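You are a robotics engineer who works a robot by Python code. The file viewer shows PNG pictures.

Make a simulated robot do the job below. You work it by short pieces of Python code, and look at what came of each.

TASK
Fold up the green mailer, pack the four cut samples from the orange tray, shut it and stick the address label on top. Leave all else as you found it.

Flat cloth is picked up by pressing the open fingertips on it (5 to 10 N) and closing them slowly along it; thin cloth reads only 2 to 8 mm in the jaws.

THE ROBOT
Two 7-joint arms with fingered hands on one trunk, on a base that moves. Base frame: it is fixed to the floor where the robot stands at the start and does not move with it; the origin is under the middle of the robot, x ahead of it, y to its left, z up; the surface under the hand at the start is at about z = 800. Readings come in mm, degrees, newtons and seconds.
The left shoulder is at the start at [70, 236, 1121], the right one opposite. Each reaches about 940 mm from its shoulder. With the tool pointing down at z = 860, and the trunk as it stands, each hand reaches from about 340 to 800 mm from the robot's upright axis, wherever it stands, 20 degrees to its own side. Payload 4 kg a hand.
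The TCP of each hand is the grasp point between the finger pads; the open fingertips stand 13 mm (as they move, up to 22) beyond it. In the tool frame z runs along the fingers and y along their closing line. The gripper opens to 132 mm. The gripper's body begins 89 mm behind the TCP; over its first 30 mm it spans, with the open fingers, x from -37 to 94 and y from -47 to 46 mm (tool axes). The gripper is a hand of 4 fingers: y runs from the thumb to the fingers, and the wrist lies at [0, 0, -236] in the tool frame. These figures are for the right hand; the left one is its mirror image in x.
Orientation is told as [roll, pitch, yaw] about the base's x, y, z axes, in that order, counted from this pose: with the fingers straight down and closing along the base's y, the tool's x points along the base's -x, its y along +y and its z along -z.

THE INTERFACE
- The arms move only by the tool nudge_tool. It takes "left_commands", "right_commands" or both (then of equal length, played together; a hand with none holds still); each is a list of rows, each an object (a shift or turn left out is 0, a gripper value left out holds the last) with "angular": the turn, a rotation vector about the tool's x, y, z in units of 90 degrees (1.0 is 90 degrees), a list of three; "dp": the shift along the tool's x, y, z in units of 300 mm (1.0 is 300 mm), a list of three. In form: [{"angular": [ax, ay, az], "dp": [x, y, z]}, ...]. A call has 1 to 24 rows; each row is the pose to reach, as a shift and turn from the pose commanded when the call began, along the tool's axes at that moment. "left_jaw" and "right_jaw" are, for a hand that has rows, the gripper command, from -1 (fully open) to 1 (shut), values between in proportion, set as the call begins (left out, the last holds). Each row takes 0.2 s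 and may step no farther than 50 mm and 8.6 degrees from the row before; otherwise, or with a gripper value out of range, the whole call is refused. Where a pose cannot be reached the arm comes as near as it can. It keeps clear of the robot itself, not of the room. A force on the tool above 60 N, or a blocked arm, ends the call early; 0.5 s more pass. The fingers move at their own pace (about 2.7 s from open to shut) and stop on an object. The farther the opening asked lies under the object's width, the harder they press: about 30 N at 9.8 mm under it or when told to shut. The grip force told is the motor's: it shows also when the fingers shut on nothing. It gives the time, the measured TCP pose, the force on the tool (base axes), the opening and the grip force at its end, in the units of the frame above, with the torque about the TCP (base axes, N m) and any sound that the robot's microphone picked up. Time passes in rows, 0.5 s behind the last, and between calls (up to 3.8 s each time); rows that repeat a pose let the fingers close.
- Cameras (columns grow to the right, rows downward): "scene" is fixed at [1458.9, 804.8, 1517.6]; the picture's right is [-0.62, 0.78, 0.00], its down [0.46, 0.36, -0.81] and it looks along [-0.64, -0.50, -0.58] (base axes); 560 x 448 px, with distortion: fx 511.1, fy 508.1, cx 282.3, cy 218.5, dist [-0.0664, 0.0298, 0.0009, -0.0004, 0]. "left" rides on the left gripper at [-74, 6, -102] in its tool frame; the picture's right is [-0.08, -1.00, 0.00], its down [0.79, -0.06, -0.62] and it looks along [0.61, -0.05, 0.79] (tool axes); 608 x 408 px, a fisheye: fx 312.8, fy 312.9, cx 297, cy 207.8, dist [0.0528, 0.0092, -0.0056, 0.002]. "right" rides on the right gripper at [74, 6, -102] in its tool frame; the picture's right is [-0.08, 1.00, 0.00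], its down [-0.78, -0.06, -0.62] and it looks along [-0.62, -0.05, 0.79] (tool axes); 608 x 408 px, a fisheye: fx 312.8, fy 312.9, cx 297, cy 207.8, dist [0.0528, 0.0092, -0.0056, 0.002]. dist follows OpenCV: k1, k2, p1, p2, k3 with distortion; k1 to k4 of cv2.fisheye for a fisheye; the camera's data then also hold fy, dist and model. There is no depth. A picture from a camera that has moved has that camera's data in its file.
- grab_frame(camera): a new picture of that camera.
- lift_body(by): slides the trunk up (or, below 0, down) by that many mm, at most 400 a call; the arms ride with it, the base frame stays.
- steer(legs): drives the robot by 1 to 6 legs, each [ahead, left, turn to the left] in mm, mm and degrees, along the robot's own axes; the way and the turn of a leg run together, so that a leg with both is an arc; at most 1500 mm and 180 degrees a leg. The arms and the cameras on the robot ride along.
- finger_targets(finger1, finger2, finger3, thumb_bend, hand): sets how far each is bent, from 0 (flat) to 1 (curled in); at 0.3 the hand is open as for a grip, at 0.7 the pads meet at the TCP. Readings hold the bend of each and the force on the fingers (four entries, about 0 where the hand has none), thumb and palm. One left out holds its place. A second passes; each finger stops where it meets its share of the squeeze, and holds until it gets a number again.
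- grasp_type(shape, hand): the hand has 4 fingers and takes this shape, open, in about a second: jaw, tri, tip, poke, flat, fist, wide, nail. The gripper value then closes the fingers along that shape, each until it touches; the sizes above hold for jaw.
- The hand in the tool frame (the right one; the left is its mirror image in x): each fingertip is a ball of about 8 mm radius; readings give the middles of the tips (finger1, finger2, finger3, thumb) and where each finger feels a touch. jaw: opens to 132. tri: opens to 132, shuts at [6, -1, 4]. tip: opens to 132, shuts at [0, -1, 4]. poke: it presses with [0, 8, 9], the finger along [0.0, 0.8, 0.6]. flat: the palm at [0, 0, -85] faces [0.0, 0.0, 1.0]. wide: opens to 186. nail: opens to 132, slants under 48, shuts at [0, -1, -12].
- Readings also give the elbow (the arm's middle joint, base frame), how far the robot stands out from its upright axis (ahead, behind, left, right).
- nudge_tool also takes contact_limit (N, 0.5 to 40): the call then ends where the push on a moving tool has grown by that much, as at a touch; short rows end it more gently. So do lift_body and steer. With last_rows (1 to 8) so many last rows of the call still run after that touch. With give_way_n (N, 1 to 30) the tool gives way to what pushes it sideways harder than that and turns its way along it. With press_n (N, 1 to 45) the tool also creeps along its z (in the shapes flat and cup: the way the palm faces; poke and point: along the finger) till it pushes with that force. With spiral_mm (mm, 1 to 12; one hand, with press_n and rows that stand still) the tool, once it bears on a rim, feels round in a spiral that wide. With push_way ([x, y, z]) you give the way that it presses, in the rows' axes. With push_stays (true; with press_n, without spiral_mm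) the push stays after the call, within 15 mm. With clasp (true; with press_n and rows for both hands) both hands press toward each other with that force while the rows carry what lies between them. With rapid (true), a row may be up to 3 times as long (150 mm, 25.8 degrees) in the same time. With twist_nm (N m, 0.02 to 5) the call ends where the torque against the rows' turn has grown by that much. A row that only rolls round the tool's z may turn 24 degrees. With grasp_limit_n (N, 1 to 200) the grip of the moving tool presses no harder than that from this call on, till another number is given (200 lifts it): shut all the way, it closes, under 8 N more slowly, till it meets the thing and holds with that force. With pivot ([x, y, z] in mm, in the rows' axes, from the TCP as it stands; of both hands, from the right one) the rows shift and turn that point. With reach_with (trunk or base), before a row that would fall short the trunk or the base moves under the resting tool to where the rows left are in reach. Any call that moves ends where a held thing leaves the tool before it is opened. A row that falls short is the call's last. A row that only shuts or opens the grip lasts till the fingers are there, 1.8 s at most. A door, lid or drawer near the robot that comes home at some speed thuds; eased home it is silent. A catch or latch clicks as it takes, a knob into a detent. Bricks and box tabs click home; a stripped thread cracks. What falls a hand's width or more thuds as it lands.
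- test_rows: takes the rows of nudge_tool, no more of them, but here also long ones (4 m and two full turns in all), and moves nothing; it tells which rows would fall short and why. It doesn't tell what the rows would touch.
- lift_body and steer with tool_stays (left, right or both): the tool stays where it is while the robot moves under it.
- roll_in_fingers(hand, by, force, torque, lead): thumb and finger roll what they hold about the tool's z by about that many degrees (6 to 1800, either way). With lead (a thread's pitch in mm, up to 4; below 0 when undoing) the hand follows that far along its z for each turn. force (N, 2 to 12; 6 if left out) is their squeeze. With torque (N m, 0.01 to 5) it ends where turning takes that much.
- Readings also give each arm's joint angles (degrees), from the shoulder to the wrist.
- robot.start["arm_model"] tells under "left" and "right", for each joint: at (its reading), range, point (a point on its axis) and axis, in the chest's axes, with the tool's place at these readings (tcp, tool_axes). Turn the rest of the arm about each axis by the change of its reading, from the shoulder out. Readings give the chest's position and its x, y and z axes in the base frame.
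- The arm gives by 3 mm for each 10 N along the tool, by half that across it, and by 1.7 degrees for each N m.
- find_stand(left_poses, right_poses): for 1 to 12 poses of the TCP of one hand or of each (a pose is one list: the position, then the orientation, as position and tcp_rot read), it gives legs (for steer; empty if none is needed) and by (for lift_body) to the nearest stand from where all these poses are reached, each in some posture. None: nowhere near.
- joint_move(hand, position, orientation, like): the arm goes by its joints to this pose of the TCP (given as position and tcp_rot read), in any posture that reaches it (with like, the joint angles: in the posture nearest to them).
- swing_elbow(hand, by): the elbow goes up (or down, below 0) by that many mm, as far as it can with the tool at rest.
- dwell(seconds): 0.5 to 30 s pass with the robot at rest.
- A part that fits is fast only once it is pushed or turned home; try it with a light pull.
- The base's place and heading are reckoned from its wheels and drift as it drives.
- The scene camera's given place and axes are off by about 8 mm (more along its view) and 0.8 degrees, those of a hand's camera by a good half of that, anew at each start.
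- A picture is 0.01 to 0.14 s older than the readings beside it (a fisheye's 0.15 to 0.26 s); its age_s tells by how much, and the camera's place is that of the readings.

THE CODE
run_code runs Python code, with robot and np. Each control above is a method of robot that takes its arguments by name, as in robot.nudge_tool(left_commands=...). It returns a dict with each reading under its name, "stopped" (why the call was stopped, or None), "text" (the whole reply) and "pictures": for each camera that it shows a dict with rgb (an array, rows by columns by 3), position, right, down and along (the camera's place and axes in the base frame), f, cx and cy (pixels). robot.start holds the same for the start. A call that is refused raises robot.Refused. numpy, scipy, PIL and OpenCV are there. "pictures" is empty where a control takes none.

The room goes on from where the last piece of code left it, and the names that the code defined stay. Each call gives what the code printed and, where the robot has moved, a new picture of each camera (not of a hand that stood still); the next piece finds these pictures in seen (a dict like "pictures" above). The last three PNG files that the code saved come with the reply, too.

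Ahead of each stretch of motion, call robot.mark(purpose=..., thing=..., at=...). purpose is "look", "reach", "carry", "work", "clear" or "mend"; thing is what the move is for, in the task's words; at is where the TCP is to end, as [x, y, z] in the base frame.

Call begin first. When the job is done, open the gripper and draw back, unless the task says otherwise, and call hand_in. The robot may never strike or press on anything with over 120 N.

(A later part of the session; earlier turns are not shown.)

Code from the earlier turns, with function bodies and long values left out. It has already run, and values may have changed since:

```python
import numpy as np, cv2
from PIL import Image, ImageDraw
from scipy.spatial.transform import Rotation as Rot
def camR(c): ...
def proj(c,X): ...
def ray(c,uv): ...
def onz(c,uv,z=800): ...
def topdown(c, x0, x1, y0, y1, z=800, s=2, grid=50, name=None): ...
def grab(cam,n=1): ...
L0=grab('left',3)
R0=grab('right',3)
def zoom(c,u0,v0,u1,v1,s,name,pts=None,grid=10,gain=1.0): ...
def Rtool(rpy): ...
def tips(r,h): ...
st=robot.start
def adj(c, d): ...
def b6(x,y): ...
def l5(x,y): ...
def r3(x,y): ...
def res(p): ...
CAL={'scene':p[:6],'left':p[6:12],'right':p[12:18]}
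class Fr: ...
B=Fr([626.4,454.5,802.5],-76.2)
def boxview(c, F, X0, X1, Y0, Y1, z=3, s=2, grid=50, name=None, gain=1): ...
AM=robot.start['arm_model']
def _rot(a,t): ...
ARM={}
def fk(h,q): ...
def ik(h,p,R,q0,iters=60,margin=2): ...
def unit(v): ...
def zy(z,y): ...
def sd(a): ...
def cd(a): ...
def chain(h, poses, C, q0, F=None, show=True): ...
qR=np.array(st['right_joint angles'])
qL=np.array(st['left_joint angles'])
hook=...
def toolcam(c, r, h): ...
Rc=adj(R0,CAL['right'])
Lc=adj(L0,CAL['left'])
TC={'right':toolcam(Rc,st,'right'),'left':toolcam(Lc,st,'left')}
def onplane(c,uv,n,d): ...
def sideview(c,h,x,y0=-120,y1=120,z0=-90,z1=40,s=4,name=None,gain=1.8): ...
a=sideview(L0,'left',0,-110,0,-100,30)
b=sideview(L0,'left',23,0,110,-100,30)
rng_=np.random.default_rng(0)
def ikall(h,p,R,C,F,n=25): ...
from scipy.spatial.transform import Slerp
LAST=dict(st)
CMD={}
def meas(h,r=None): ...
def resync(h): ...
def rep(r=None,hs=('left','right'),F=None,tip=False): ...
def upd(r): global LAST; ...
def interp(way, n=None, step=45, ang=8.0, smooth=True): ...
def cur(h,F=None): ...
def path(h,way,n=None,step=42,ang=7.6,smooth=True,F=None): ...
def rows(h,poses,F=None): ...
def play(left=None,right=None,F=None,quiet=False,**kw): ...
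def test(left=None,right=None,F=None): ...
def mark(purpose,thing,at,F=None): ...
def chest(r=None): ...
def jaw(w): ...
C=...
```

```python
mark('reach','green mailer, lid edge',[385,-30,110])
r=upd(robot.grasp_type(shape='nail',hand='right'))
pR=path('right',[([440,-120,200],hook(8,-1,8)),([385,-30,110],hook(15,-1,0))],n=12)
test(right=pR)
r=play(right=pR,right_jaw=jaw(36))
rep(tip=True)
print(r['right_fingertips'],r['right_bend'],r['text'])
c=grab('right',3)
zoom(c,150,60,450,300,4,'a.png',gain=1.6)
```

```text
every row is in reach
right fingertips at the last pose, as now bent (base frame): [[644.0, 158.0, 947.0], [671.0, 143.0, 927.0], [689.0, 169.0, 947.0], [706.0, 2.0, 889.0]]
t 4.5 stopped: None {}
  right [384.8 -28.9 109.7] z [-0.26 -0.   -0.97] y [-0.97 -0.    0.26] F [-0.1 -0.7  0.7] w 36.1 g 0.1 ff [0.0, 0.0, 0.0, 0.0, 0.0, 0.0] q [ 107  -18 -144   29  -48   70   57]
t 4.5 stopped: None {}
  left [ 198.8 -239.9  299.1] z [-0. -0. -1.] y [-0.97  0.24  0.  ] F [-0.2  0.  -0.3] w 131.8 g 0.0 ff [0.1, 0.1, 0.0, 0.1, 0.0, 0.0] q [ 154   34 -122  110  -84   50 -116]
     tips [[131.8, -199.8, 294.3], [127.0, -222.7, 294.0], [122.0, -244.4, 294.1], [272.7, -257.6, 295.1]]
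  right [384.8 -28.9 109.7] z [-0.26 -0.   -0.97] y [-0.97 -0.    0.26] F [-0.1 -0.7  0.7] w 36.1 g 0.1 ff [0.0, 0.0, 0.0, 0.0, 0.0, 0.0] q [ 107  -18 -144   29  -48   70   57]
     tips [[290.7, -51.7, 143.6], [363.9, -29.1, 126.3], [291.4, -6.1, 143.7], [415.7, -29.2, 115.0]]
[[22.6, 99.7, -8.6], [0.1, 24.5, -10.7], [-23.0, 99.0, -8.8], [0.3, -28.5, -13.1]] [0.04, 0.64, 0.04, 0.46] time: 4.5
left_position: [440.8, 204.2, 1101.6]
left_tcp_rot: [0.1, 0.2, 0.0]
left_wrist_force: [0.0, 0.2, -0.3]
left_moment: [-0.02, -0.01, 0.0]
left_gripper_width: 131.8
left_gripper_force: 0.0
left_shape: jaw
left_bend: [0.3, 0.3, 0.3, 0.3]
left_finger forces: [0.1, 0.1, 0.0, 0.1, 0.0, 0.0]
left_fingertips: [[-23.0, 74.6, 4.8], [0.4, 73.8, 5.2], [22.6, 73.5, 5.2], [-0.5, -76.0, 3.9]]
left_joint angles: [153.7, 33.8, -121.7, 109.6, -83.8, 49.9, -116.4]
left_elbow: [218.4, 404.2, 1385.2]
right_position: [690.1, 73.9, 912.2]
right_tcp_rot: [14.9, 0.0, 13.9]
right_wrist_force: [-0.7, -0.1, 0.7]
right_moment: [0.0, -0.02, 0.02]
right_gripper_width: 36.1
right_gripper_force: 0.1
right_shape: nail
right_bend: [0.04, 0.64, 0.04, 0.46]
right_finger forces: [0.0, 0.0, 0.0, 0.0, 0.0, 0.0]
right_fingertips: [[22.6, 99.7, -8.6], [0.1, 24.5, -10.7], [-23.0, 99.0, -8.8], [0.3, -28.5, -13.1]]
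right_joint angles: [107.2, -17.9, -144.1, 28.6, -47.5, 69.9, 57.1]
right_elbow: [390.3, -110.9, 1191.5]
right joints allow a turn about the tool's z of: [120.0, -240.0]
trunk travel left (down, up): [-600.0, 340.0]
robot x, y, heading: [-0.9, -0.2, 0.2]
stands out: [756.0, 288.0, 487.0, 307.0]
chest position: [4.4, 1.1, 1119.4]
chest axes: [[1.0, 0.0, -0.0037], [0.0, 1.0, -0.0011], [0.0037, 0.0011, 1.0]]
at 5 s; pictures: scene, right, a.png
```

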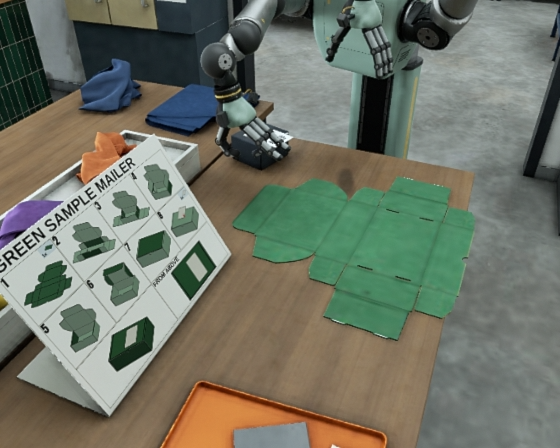

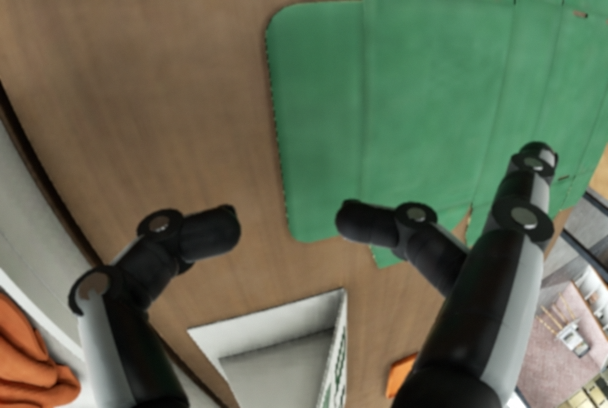

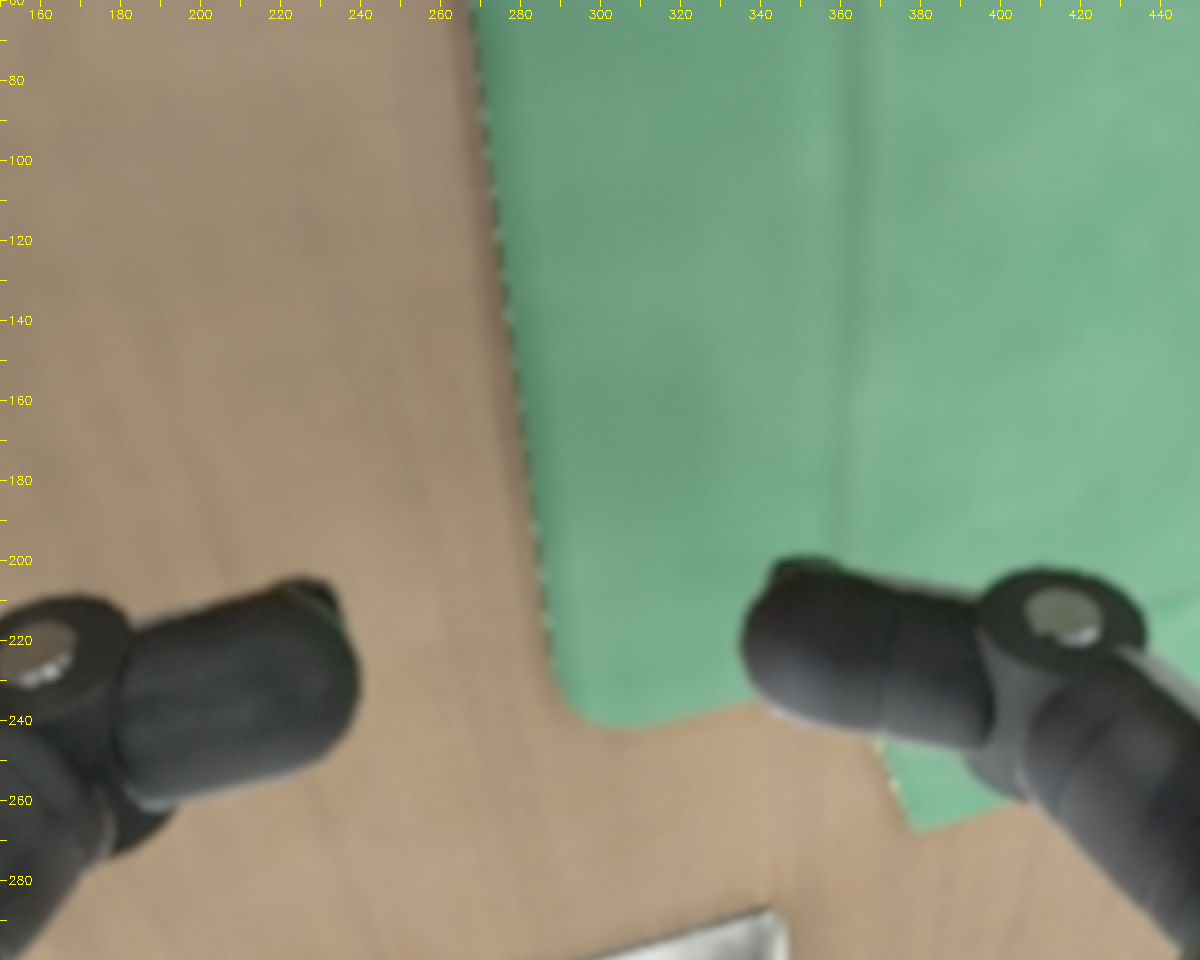

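```python
def cal(c,cam): return adj(c,CAL[cam])
def G(cam,n=2): return cal(grab(cam,n),cam)
Rn=G('right',4)
a=sideview(Rn,'right',0,-75,75,-70,15,7,gain=2.4)
Image.fromarray(a).save('a.png')
boxview(Rn,B,50,420,-130,200,3,2.5,name='b.png')
print(onplane(TC['right'],[(163,223),(92,284),(415,213)],[1,0,0],10))
```

```text
[[ 10.  -45.6 -18.6]
 [ 10.  -62.7 -47.8]
 [ 10.   45.  -20.9]]
at 5 s; pictures: a.png, b.png
```

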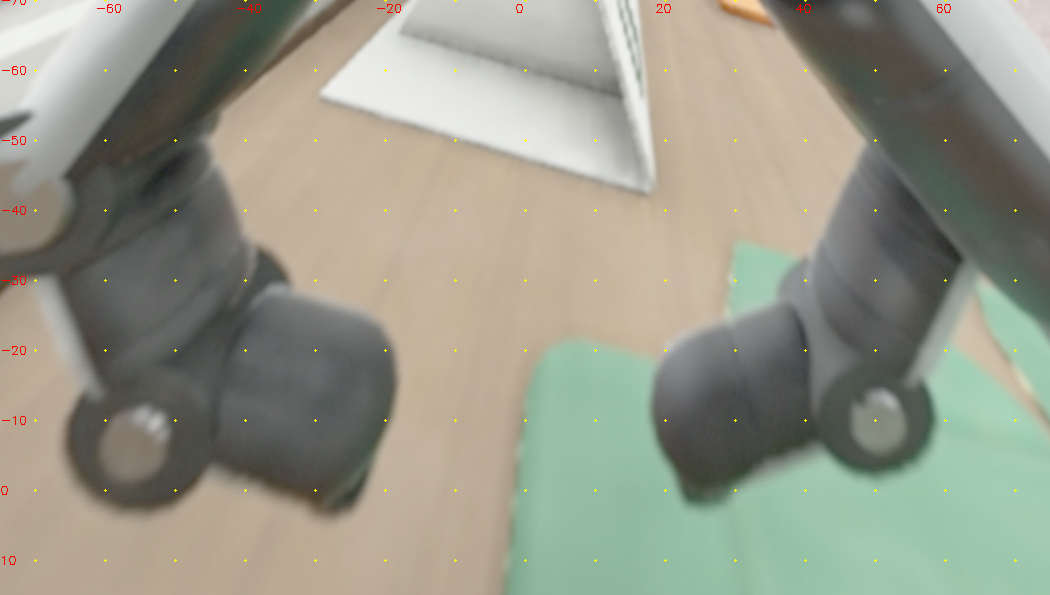

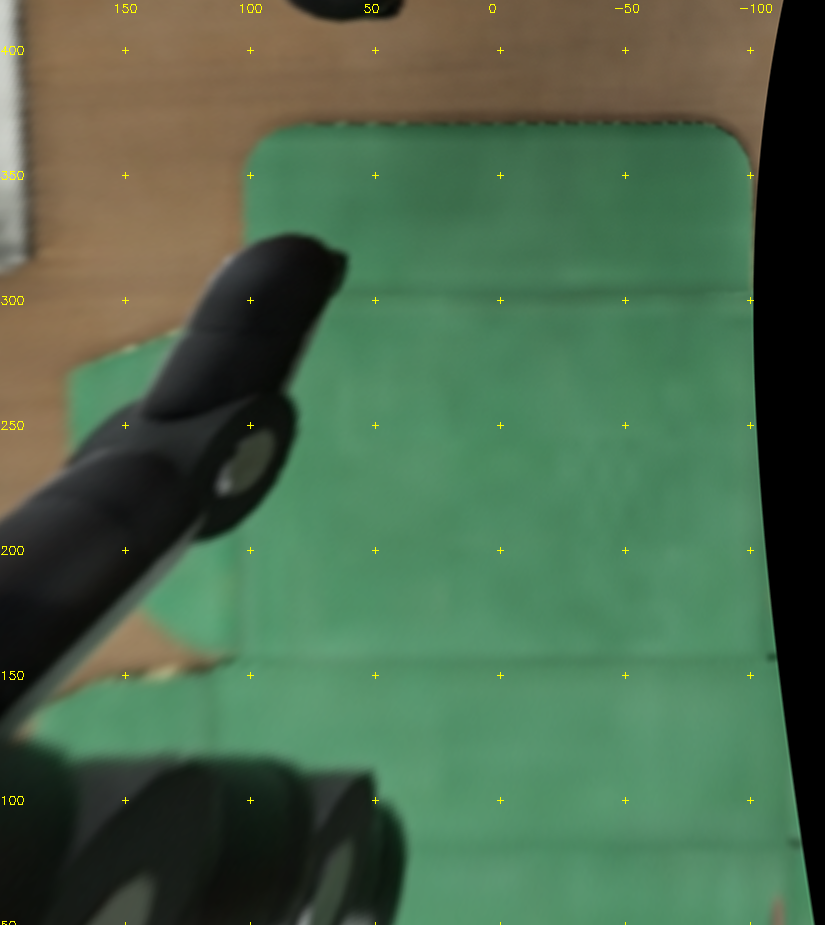

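```python
def ori(t,f,s=-1):
    # t: lean of the fingers toward -X (about Y); f: lean toward +Y within the closing plane's normal
    y=np.array([s*cd(t),0,-s*sd(t)]); z0=np.array([-sd(t),0,-cd(t)])
    return zy(z0*cd(f)+np.array([0,1.,0])*sd(f),y)
qR=np.array(LAST['right_joint angles']); qL=np.array(LAST['left_joint angles'])
for (X,Y,z) in [(40,-715,1121),(40,-715,1200),(0,-715,1200),(80,-715,1200)]:
    o=B.w([X,Y,0]); C=Fr([o[0],o[1],z],13.8); print('stand',X,Y,z,C.o)
    poses=[([345,-50,5],ori(6,0)),([290,-50,70],ori(0,0)),([302,-50,45],ori(0,20))]+[([79+224*cd(a),-50,45+224*sd(a)],ori(0,35)) for a in (30,60,90,110,130)]
    q,o=chain('right',poses,C,qR,B,X==40 and z==1200); print(np.array(o)[:,0],q.round())
    q,o=chain('left',[([-40,-30,10],zy([0.55,0.45,-0.7],[0,0,-1]))],C,qL,B,True)
```

```text
stand 40 -715 1121 [ -58.4  245.1 1121. ]
[0.1 0.  0.1 0.  0.  0.  0.1 0.2] [ 123.  -10. -111.   68.  -70.    6.   80.]
[-40. -30.  10.] err 0 0 [  97.   39. -119.   92.  -20.    2.  -85.] elbow [-392. -361.  342.]
stand 40 -715 1200 [ -58.4  245.1 1200. ]
[345. -50.   5.] err 0 0 [  98.   26. -133.   56.  -56.   32.   37.] elbow [ 406. -326.  421.]
[290. -50.  70.] err 0 0 [ 105.   20. -131.   61.  -64.   29.   43.] elbow [ 371. -320.  465.]
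[302. -50.  45.] err 0 0 [ 105.   37. -126.   88.  -51.   -3.   52.] elbow [ 462. -359.  455.]
[273. -50. 157.] err 0 0 [ 115.   42. -122.  105.  -54.  -16.   60.] elbow [ 487. -392.  502.]
[191. -50. 239.] err 0 0 [ 121.   30. -115.  102.  -64.   -8.   70.] elbow [ 427. -374.  550.]
[ 79. -50. 269.] err 0 0 [ 122.   14. -111.   92.  -69.   -4.   78.] elbow [ 330. -350.  570.]
[  2.4 -50.  255.5] err 0 0 [ 119.    2. -110.   82.  -69.   -3.   81.] elbow [ 258. -340.  560.]
[-65.  -50.  216.6] err 0 0 [ 115.   -9. -112.   72.  -68.   -3.   82.] elbow [ 190. -337.  530.]
[0.  0.  0.  0.  0.  0.  0.1 0.1] [ 115.   -9. -112.   72.  -68.   -3.   82.]
[-40. -30.  10.] err 0 0 [  89.   36. -121.   86.  -13.    1.  -89.] elbow [-376. -351.  376.]
stand 0 -715 1200 [ -68.   283.9 1200. ]
[0.1 0.  0.  0.  0.  0.  0.1 0.1] [ 116.   -3. -112.   79.  -67.   -5.   83.]
[-40. -30.  10.] err 0 0 [  88.   31. -120.   85.  -14.   -2.  -87.] elbow [-392. -338.  373.]
stand 80 -715 1200 [ -48.9  206.3 1200. ]
[0.1 0.  0.  0.  0.  0.  0.2 0. ] [ 114.  -17. -112.   62.  -69.   -1.   81.]
[-40. -30.  10.] err 0 0 [  89.   40. -122.   86.  -13.    4.  -92.] elbow [-358. -365.  378.]
at 5 s; pictures: none, as the robot has not moved
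```

```python
mark('reach','green mailer, lid edge',[385,-30,110])
r=upd(robot.steer(legs=[[-35,250,13.6]],tool_stays='right'))
for h in ('left','right'): resync(h)
rep(); print(r['robot x, y, heading'],B.l(r['chest position']),r['stands out'])
Rn=G('right',3); Ln=G('left',3)
a=boxview(Rn,B,50,420,-130,200,3,2); b=boxview(Ln,B,-180,190,-400,-70,3,2)
Image.fromarray(np.hstack([a,b])).save('a.png')
```

```text
t 10.2 stopped: None {}
  left [-147.7 -278.7  299.1] z [ 0. -0. -1.] y [-1.    0.01 -0.  ] F [ 0.6  1.3 -0.2] w 131.8 g 0.1 ff [0.1, 0.0, 0.0, 0.0, 0.0, 0.1] q [ 154   34 -122  110  -84   50 -116]
  right [400.2 -32.9 109.3] z [-0.26  0.   -0.97] y [-0.97 -0.    0.26] F [ 0.3 -0.3 -0.5] w 35.9 g 0.0 ff [0.1, 0.0, 0.1, 0.0, 0.0, 0.1] q [ 115   24 -146   46  -61   61   27]
[-61.4, 231.8, 13.2] [  52.  -715.7  318.7] [744.0, 288.0, 485.0, 465.0]
at 10 s; pictures: scene, right, left, a.png
```

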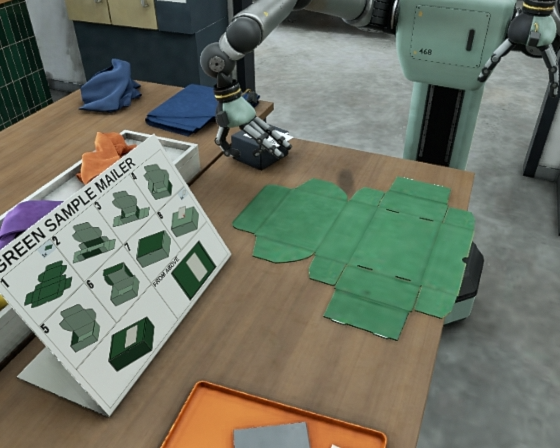

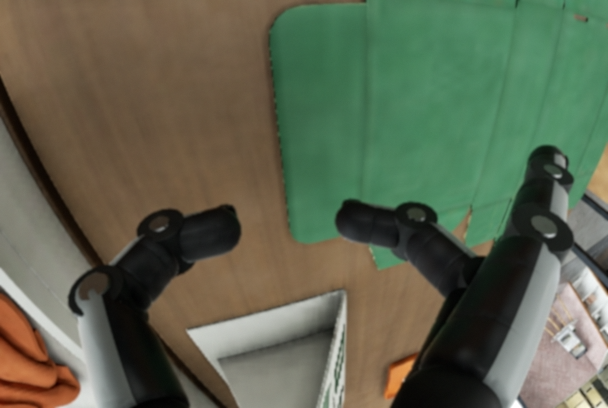

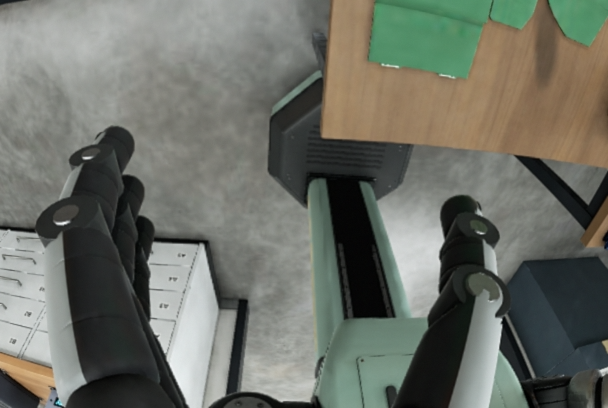

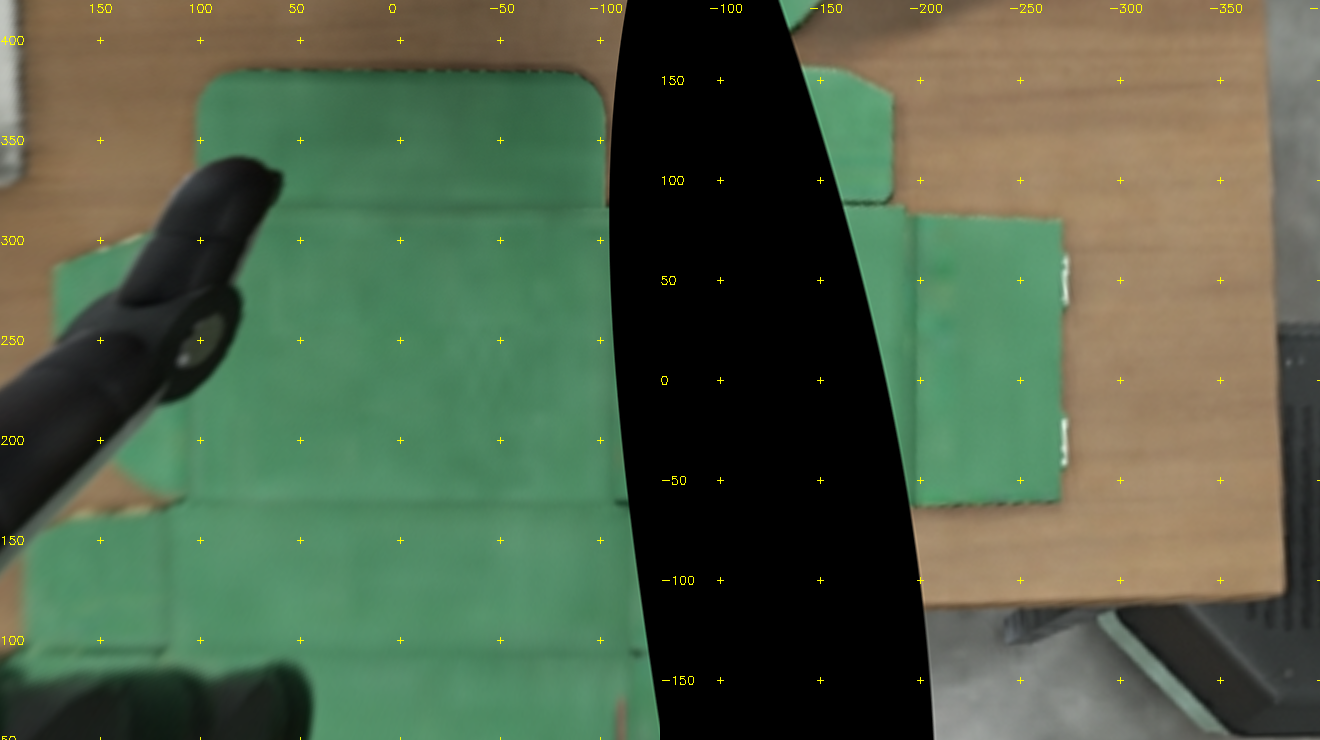

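```python
B0=B
def camto(c,Fa,Fb):
    # camera known in the world where the table frame was Fa -> world where it is Fb
    c2=dict(c); c2['position']=Fb.w(Fa.l(c['position']))
    for k in ('right','down','along'): c2[k]=Fb.R@Fa.R.T@np.array(c[k])
    return c2
def G(cam,n=2):
    c=cal(grab(cam,n),cam)
    return camto(c,B0,B) if cam=='scene' else c
B=Fr(B0.w([14,0,0]),-76.3)
mark('reach','green mailer, base panel',[-35,-30,50])
r=upd(robot.finger_targets(finger1=0.6,finger2=0.6,finger3=0.6,thumb_bend=1.0,hand='left'))
print(r['left_fingertips'],r['left_bend'],r['left_finger forces'])
Ln=G('left',2)
Image.fromarray(Ln['rgb']).save('a.png')
RL=zy([0.55,0.45,-0.7],[0,0,1])
p0,R0_=cur('left')
print(np.degrees(Rot.from_matrix(R0_.T@RL).as_rotvec()), r.get('left joints allow a turn about the tool\'s z of'))
```

```text
[[-22.9, 25.0, 5.4], [0.7, 24.5, 5.4], [22.7, 25.0, 5.5], [-0.6, 26.3, -33.3]] [0.6, 0.59, 0.6, 1.0] [0.0, 0.0, 0.0, 0.0, 0.0, 0.1]
[-19.9 -54.9 131.3] None
at 12 s; pictures: scene, left, a.png
```

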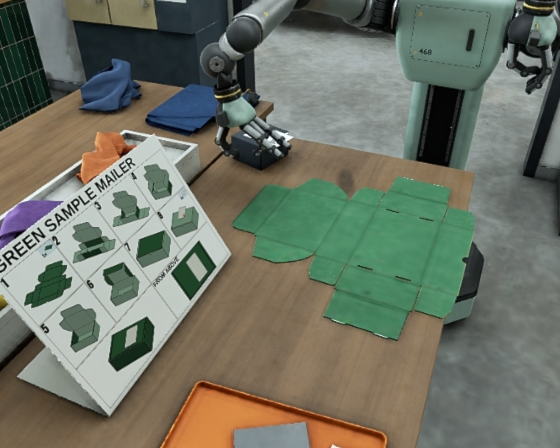

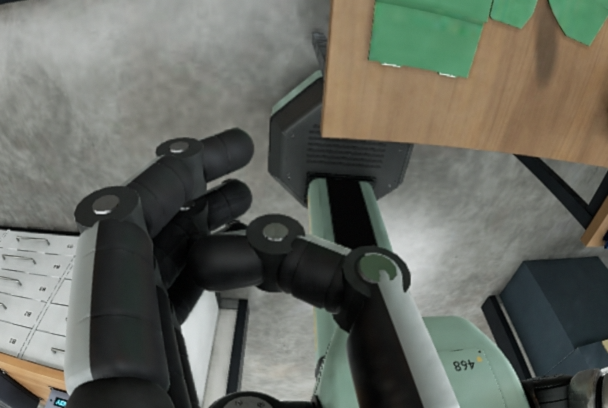

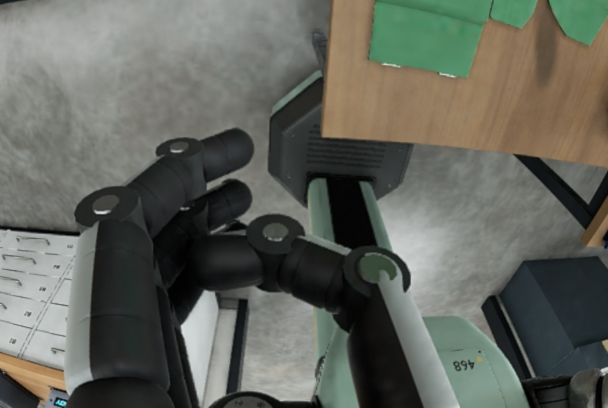

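```python
print(onplane(TC['left'],[(179,146),(105,204)],[1,0,0],-33), onplane(TC['left'],[(275,231),(374,266)],[1,0,0],-11))
def at(pt,R,off): return (np.array(pt,float)-R@np.array(off,float),R)
PAD=[0,25,5.4]
pL=path('left',[at([-35,-30,40],RL,PAD)],n=20)
NT=np.array([0,-22.5,-2.5])   # thumb nail tip, nail shape at 36 mm
pR=path('right',[at([380,-45,25],ori(7,0),NT)],n=20)
test(left=pL,right=pR)
mark('reach','green mailer, base panel',pL[-1][0])
r=play(left=pL,right=pR)
rep(tip=True); print(r['right_fingertips'])
Rn=G('right',3); Ln=G('left',3)
a=boxview(Rn,B,200,420,-100,150,3,3); b=boxview(Ln,B,-160,170,-100,300,3,2)
Image.fromarray(np.hstack([a,b])).save('a.png')
```

```text
[[-33.   38.5 -15.1]
 [-33.   48.1 -46. ]] [[-11.    6.9 -26.8]
 [-11.  -22.7 -39.7]]
left hand would fall short: row 12, 13, 14, 15, 16, 17, 18, 19, 20 (row 12: joint 3, 7 at its end (1 is at the shoulder); short by 6.0 mm and 2.0 degrees; another posture of the arm reaches the last pose; with reach_with the robot looks for a place from which the rows are in reach)
left fingertips at the last pose, as now bent (base frame): [[577.0, 451.0, 843.0], [590.0, 469.0, 844.0], [604.0, 487.0, 844.0], [569.0, 485.0, 871.0]]
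right fingertips at the last pose, as now bent (base frame): [[626.0, 177.0, 852.0], [666.0, 108.0, 842.0], [671.0, 188.0, 852.0], [679.0, 57.0, 837.0]]
t 15.6 stopped: None {}
  left [ -98.  -144.6  141.1] z [ 0.17  0.49 -0.86] y [-0.23  0.86  0.45] F [ 0.2 -0.   0.6] w 32.9 g 0.1 ff [0.0, 0.0, 0.0, 0.0, 0.0, 0.0] q [ 146   26 -146  122  -31    0 -172]
  right [368.3 -39.5  59.9] z [-0.18  0.   -0.98] y [-0.98 -0.    0.18] F [-0.5 -0.5 -0.3] w 35.9 g 0.2 ff [0.0, 0.1, 0.1, 0.1, 0.0, 0.0] q [ 110   27 -134   52  -67   44   27]
t 15.6 stopped: None {}
  left [ -98.  -144.6  141.1] z [ 0.17  0.49 -0.86] y [-0.23  0.86  0.45] F [ 0.2 -0.   0.6] w 32.9 g 0.1 ff [0.0, 0.0, 0.0, 0.0, 0.0, 0.0] q [ 146   26 -146  122  -31    0 -172]
     tips [[-81.0, -117.6, 153.7], [-103.5, -120.9, 147.2], [-125.2, -123.3, 141.7], [-110.1, -138.9, 183.3]]
  right [368.3 -39.5  59.9] z [-0.18  0.   -0.98] y [-0.98 -0.    0.18] F [-0.5 -0.5 -0.3] w 35.9 g 0.2 ff [0.0, 0.1, 0.1, 0.1, 0.0, 0.0] q [ 110   27 -134   52  -67   44   27]
     tips [[270.3, -63.0, 89.2], [346.1, -39.8, 74.8], [270.0, -16.7, 90.0], [398.7, -39.7, 67.7]]
[[23.0, 101.8, -11.6], [0.1, 24.5, -10.7], [-23.3, 102.0, -12.1], [0.3, -28.5, -13.1]]
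at 16 s; pictures: scene, right, left, a.png
```

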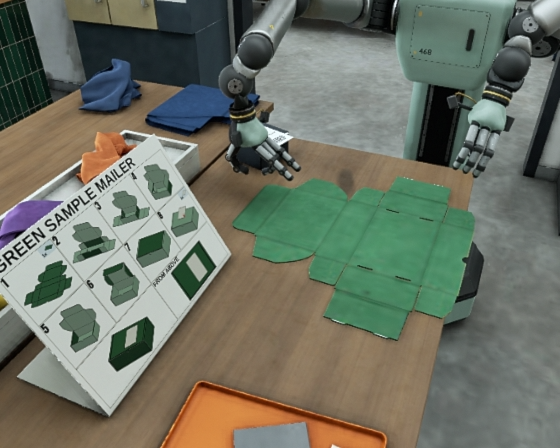

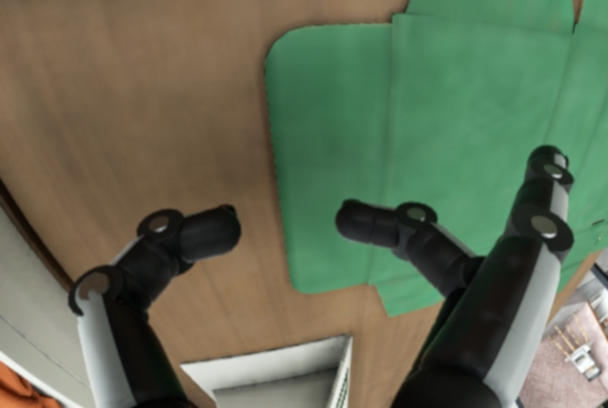

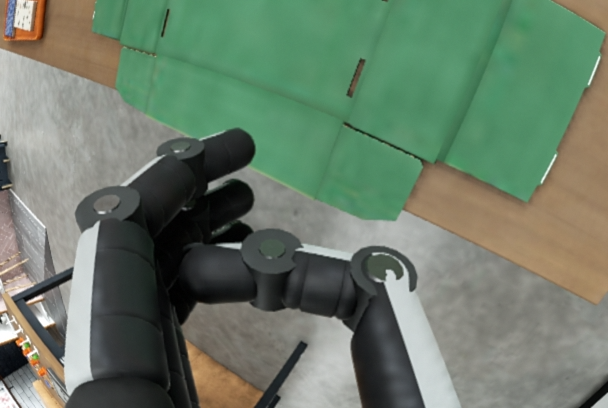

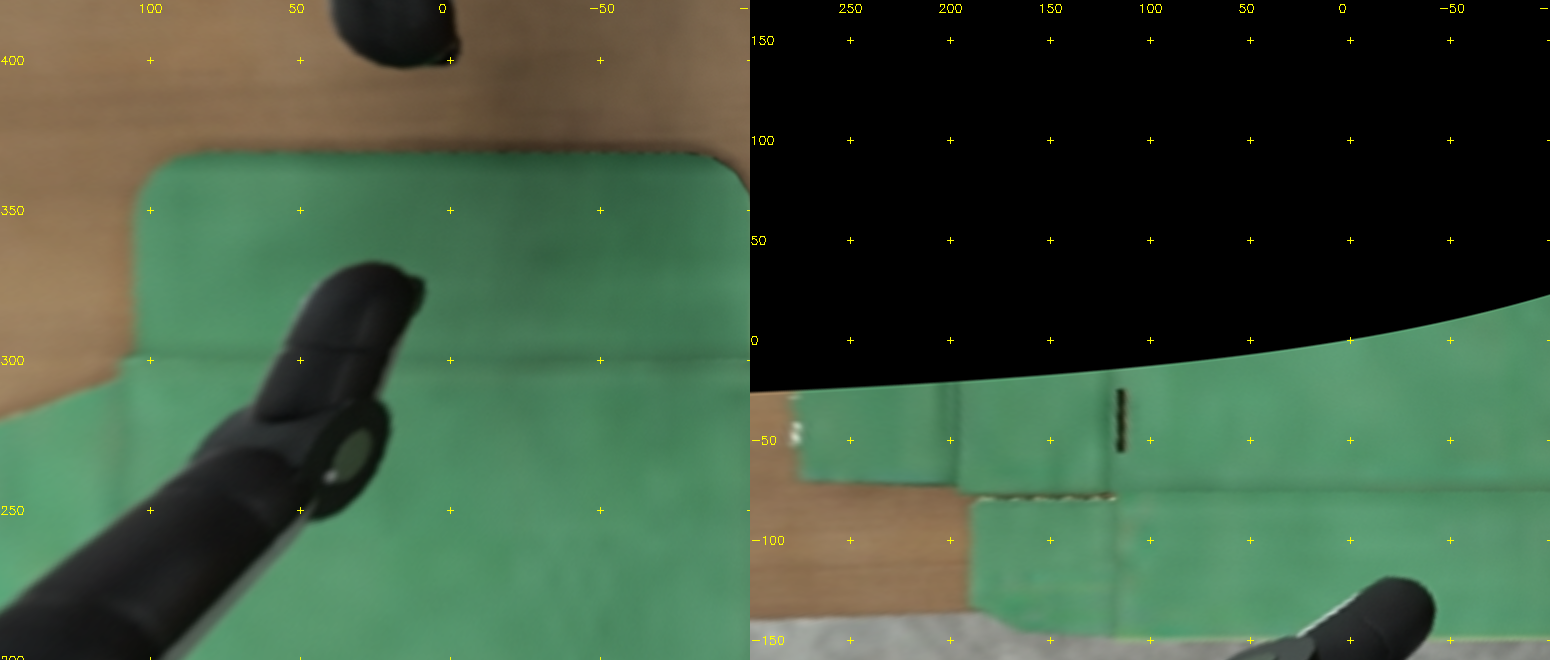

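```python
def ok(left=None,right=None,F=None):
    a={}; n=max(len(v) for v in (left,right) if v)
    for h,v in (('left',left),('right',right)):
        if v: a[h+'_commands']=rows(h,list(v)+[v[-1]]*(n-len(v)),F)
    t=robot.test_rows(**a)['text']
    if 'every row is in reach' in t: return True
    print(t[:700]); return False
def go(left=None,right=None,F=None,**kw):
    if not ok(left,right,F): raise RuntimeError('not in reach')
    return play(left,right,F,**kw)
def nailtip(tip,dip,r=8.0,l=8.5):
    # nail tip in the tool frame from the tip's middle and the last joint (y,z)
    d=unit(np.array(tip)-np.array(dip)); n=np.array([d[1],-d[0]])*np.sign(dip[0]-tip[0])
    q=np.array(tip)+l*d+r*n; return np.array([0,q[0],q[1]])
PN=nailtip([25,5.4],[38.5,-15.1]); print(PN)
def pad(az,el,up):
    # fingers point to azimuth az, el below level; up=1: backs of the fingers up, -1: down
    z=[cd(el)*cd(az),cd(el)*sd(az),-sd(el)]
    y=np.array([sd(el)*cd(az),sd(el)*sd(az),cd(el)])*up
    return zy(z,y)
RL=pad(30,48,-1)
pL=path('left',[at([-35,-25,18],RL,PN)]); n=len(pL)
pR=path('right',[at([379,-45,14],ori(7,0),NT)],n=n)
mark('reach','green mailer, base panel',pL[-1][0])
r=go(left=pL,right=pR)
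pL=path('left',[at([-35,-25,-6],RL,PN)],n=8)
mark('work','hold the green mailer down',at([-35,-25,2],RL,PN)[0])
r=go(left=pL,contact_limit=4)
p,R=meas('left'); print('nail',B.l(p+R@PN)); rep(tip=True)
```

```text
[ 0.  27.  16.9]
t 19.3 stopped: None {}
  left [-28.9 -17.1  47.4] z [ 0.58  0.34 -0.74] y [-0.64 -0.37 -0.67] F [ 0.1 -0.8 -1.3] w 32.7 g 0.0 ff [0.0, 0.0, 0.1, 0.0, 0.0, 0.1] q [  98   36 -110   85  -33   13  -93]
  right [355.  -43.8  12.7] z [-0.12 -0.   -0.99] y [-0.99  0.    0.12] F [0.3 0.7 0.6] w 35.9 g 0.0 ff [0.1, 0.1, 0.0, 0.0, 0.1, 0.0] q [ 105   27 -128   55  -68   34   30]
t 21.8 stopped: stopped in row 8 (left hand): the force on the tool changed by as much as was asked; the commanded pose now lies on the row's line, as far along as the tool got {}
  left [-24.2 -20.6  28.8] z [ 0.58  0.33 -0.74] y [-0.64 -0.37 -0.67] F [-0.1  0.5  2.9] w 32.1 g 1.2 ff [1.2, 1.8, 0.0, 0.1, 0.0, 0.1] q [  96   36 -110   84  -31   12  -94]
nail [-31.7 -25.   -1.8]
t 21.8 stopped: stopped in row 8 (left hand): the force on the tool changed by as much as was asked; the commanded pose now lies on the row's line, as far along as the tool got {}
  left [-24.2 -20.6  28.8] z [ 0.58  0.33 -0.74] y [-0.64 -0.37 -0.67] F [-0.1  0.5  2.9] w 32.1 g 1.2 ff [1.2, 1.8, 0.0, 0.1, 0.0, 0.1] q [  96   36 -110   84  -31   12  -94]
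     tips [[-49.4, -8.7, 7.5], [-36.6, -28.2, 7.2], [-25.9, -47.8, 8.8], [-62.0, -42.1, 37.2]]
  right [355.3 -44.3  12.9] z [-0.12 -0.   -0.99] y [-0.99  0.    0.12] F [-0.7  0.4  0.2] w 35.9 g 0.0 ff [0.1, 0.0, 0.0, 0.1, 0.0, 0.0] q [ 105   27 -128   55  -68   34   30]
     tips [[255.6, -67.0, 36.6], [332.3, -44.3, 26.4], [255.5, -20.7, 36.9], [385.2, -44.6, 22.5]]
at 22 s; pictures: scene, right, left
```

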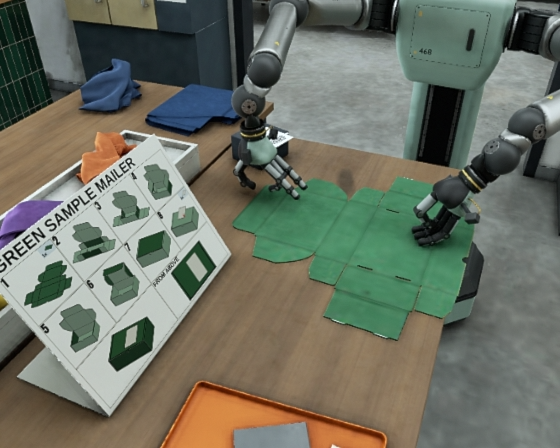

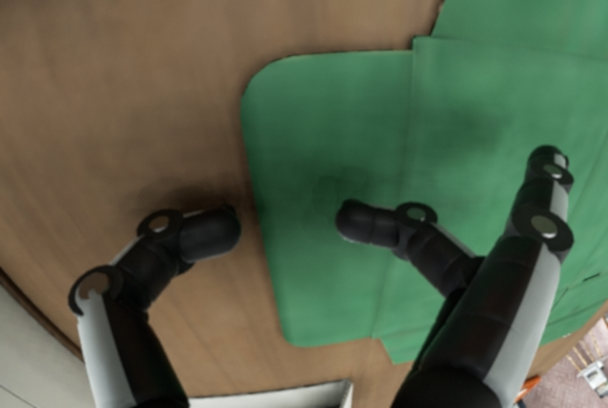

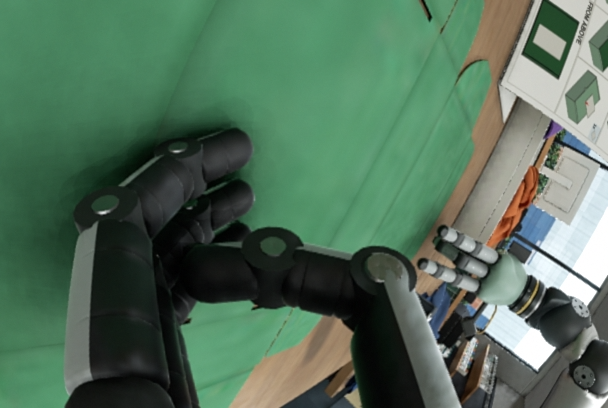

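```python
def way(h,d,F=None): return (CMD[h][1].T@(F or B).R@unit(d)).tolist()
def hold(h,N=10,d=(0,0,-1),n=3):
    return play(**{h:[cur(h)]*n},press_n=N,push_way=way(h,d),push_stays=True)
r=hold('left',10)
print(r['text'][:300])
mark('reach','green mailer, tuck flap edge',at([377,-45,-4],ori(9,0),NT)[0])
pR=path('right',[at([378,-45,4],ori(9,0),NT),at([378,-45,-9],ori(9,0),NT)],n=14)
r=go(right=pR,contact_limit=2)
p,R=meas('right'); print('nail',B.l(p+R@NT)); rep(tip=True)
Rn=G('right',3)
a=boxview(Rn,B,280,410,-110,110,-2,4,gain=1.5); b=zoom(Rn,170,150,330,280,4,None,gain=1.8)
Image.fromarray(np.hstack([a,b])).save('a.png')
```

```text
t 22.9 stopped: None {}
  left [-25.3 -21.7  28.9] z [ 0.58  0.33 -0.74] y [-0.64 -0.37 -0.67] F [-0.8 -0.7 10. ] w 30.8 g 5.3 ff [2.4, 4.5, 3.1, 0.0, 0.0, 0.1] q [  96   36 -110   84  -31   12  -94]
time: 22.9
left_position: [602.7, 460.4, 831.4]
left_tcp_rot: [-42.1, 0.1, 43.7]
left_wrist_force: [-0.9, 0.6, 10.0]
left_mean force: [-1.16, 0.95, 6.41]
left_still pressing with: 10
left_moment: [0.09, 0.12, -0.03]
left_gripper_width: 30.8
left_gripper_force: 5.3
left_shape: fingers
left_bend: [0.6
t 25.9 stopped: stopped in row 12 (right hand): the force on the tool changed by as much as was asked; the commanded pose now lies on the row's line, as far along as the tool got {}
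  right [354.3 -44.9  -1.9] z [-0.15  0.   -0.99] y [-0.99  0.    0.15] F [0.5 0.6 0.3] w 35.7 g 0.0 ff [0.0, 0.0, 0.0, 0.0, 0.0, 0.0] q [ 103   28 -127   54  -66   35   29]
nail [377.  -44.9  -2.8]
t 25.9 stopped: stopped in row 12 (right hand): the force on the tool changed by as much as was asked; the commanded pose now lies on the row's line, as far along as the tool got {}
  left [-25.  -21.4  28.7] z [ 0.58  0.34 -0.74] y [-0.64 -0.37 -0.67] F [-0.2 -0.3 11.3] w 32.7 g 5.9 ff [1.8, 6.9, 1.7, 0.1, 0.0, 0.1] q [  96   36 -110   84  -31   12  -94]
     tips [[-48.4, -8.5, 9.3], [-38.5, -29.4, 8.2], [-24.7, -47.2, 8.8], [-63.9, -44.0, 36.9]]
  right [354.3 -44.9  -1.9] z [-0.15  0.   -0.99] y [-0.99  0.    0.15] F [0.5 0.6 0.3] w 35.7 g 0.0 ff [0.0, 0.0, 0.0, 0.0, 0.0, 0.0] q [ 103   28 -127   54  -66   35   29]
     tips [[255.5, -67.9, 25.0], [331.7, -45.0, 12.4], [255.3, -21.6, 25.5], [384.5, -45.2, 6.7]]
at 26 s; pictures: scene, right, a.png
```

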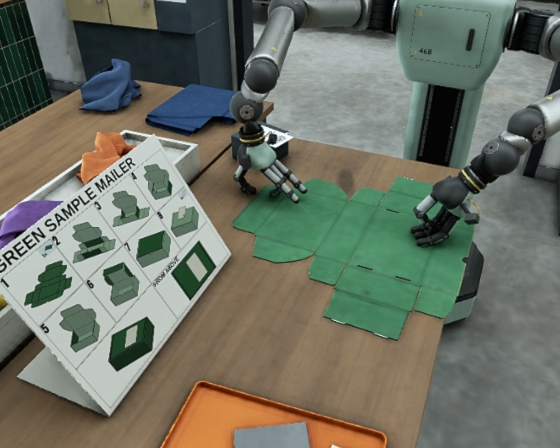

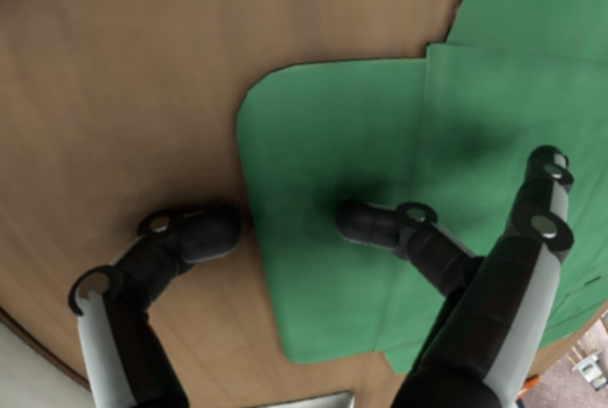

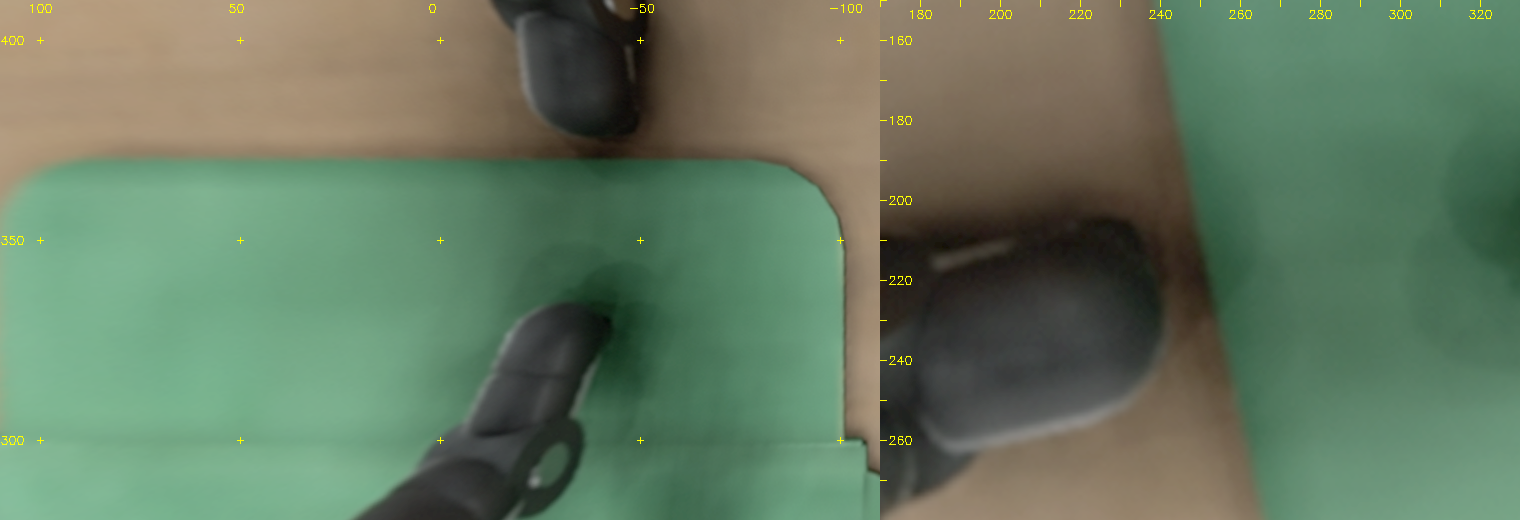

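```python
mark('work','get the nail under the tuck flap',at([365,-45,-4.3],ori(9,0),NT)[0])
pR=path('right',[at([375,-45,-4.3],ori(9,0),NT),at([364,-45,-4.3],ori(9,0),NT)],n=8,smooth=False)
r=go(right=pR,contact_limit=5)
p,R=meas('right'); print('nail',B.l(p+R@NT), r['right_fingertips'][3]); print([l for l in r['text'].split('\n') if 'touch' in l])
Rn=G('right',3)
a=boxview(Rn,B,280,410,-110,30,-2,4,gain=1.5); b=zoom(Rn,170,150,330,280,4,None,gain=1.8)
Image.fromarray(np.hstack([a,b])).save('a.png')
```

```text
t 27.8 stopped: stopped in row 7 (right hand): the force on the tool changed by as much as was asked; the commanded pose now lies on the row's line, as far along as the tool got {}
  right [348.3 -44.5  -0.8] z [-0.15 -0.   -0.99] y [-0.99  0.    0.15] F [ 2.2 -0.7  3.3] w 36.2 g 0.2 ff [0.1, 0.0, 0.1, 0.0, 5.4, 0.1] q [ 103   28 -127   54  -66   35   30]
nail [370.9 -44.5  -1.8] [0.0, -27.2, -12.7]
['left_touch: [[-23.5, 28.7, 10.9], [0.8, 30.6, 9.0], [22.2, 29.3, 10.9], -]', 'right_touch: [-, -, -, [-0.2, -27.5, -2.8]]']
at 28 s; pictures: scene, right, a.png
```

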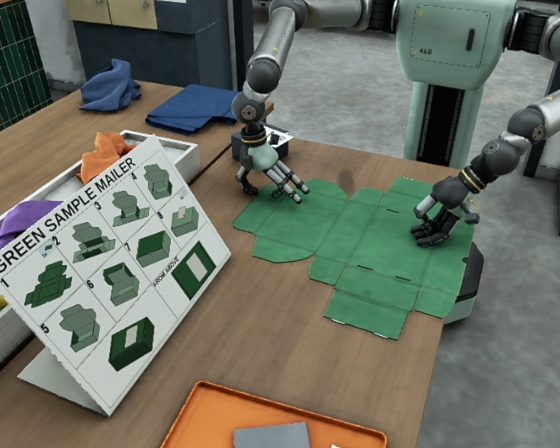

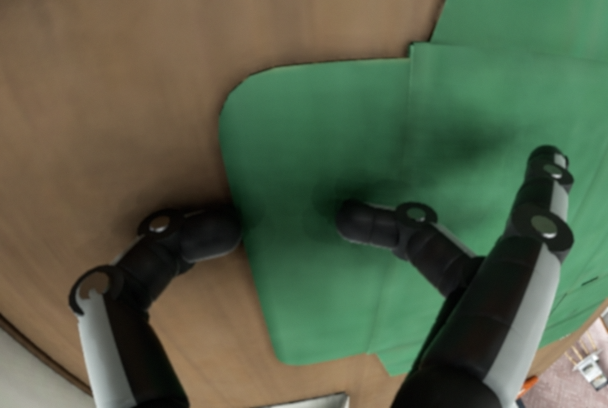

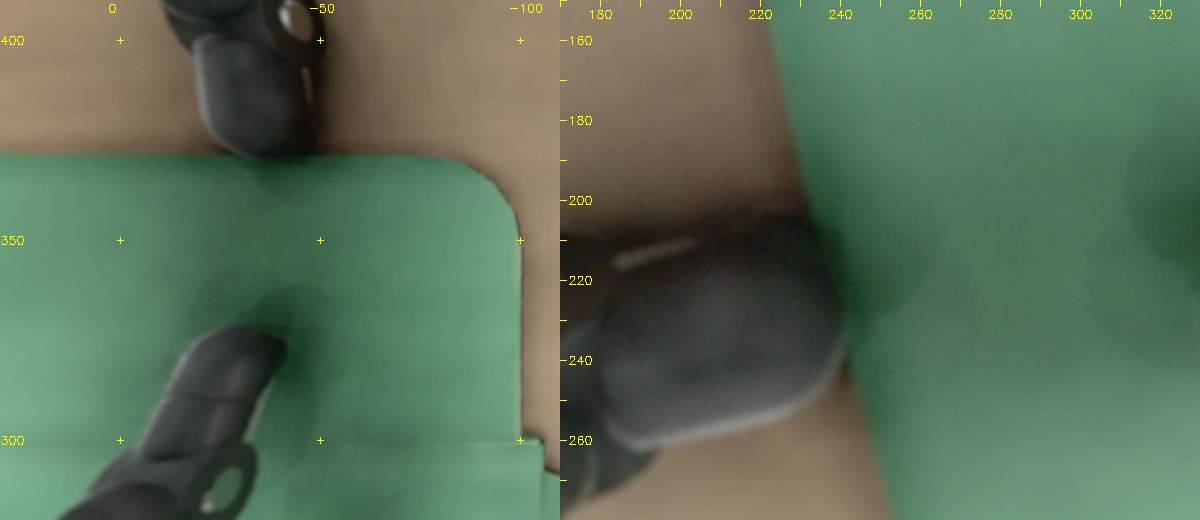

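```python
def nl(h,off): p,R=meas(h); return B.l(p+R@off)
print(cur('right')[0]+cur('right')[1]@NT)
pR=path('right',[at([366,-45,-2.6],ori(9,0),NT)],n=4,smooth=False)
r=go(right=pR,contact_limit=4)
print('nail',nl('right',NT),r['right_touch'])
p0=cur('right')[0]+cur('right')[1]@NT; print(p0)
rad=p0[0]-300
pR=[at([300+rad*cd(a),-45,p0[2]+rad*sd(a)],ori(9,0),NT) for a in (2,5,9,14,20)]
mark('work','fold the tuck flap up',pR[-1][0])
r=go(right=pR)
print('nail',nl('right',NT),r['right_touch'])
Rn=G('right',3); Sn=G('scene',2)
a=zoom(Sn,215,140,355,260,4,None); b=zoom(Rn,170,150,330,270,4,None,gain=1.8)
Image.fromarray(np.hstack([a,b])).save('a.png')
```

```text
[370.5 -44.4  -2.8]
t 29.1 stopped: stopped in row 4 (right hand): the force on the tool changed by as much as was asked; the commanded pose now lies on the row's line, as far along as the tool got {}
  right [348.4 -44.2  -1.1] z [-0.15 -0.   -0.99] y [-0.99  0.01  0.15] F [ 1.3 -0.2  2.2] w 36.0 g 0.1 ff [0.0, 0.0, 0.1, 0.0, 4.2, 0.0] q [ 103   28 -126   54  -66   34   30]
nail [371.1 -44.3  -2. ] [None, None, None, [0.2, -26.9, -3.0]]
[370.8 -44.3  -2.6]
t 31.2 stopped: None {}
  right [343.3 -44.6  19.5] z [-0.17 -0.   -0.99] y [-0.99 -0.    0.17] F [ 0.4 -0.5  0.9] w 35.7 g 0.0 ff [0.0, 0.1, 0.0, 0.0, 0.0, 0.1] q [ 105   28 -126   55  -68   36   29]
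Traceback (most recent call last):
  File "code19", line 12, in <module>
    print('nail',nl('right',NT),r['right_touch'])
                                ~^^^^^^^^^^^^^^^
KeyError: 'right_touch'
at 31 s; pictures: scene, right
```

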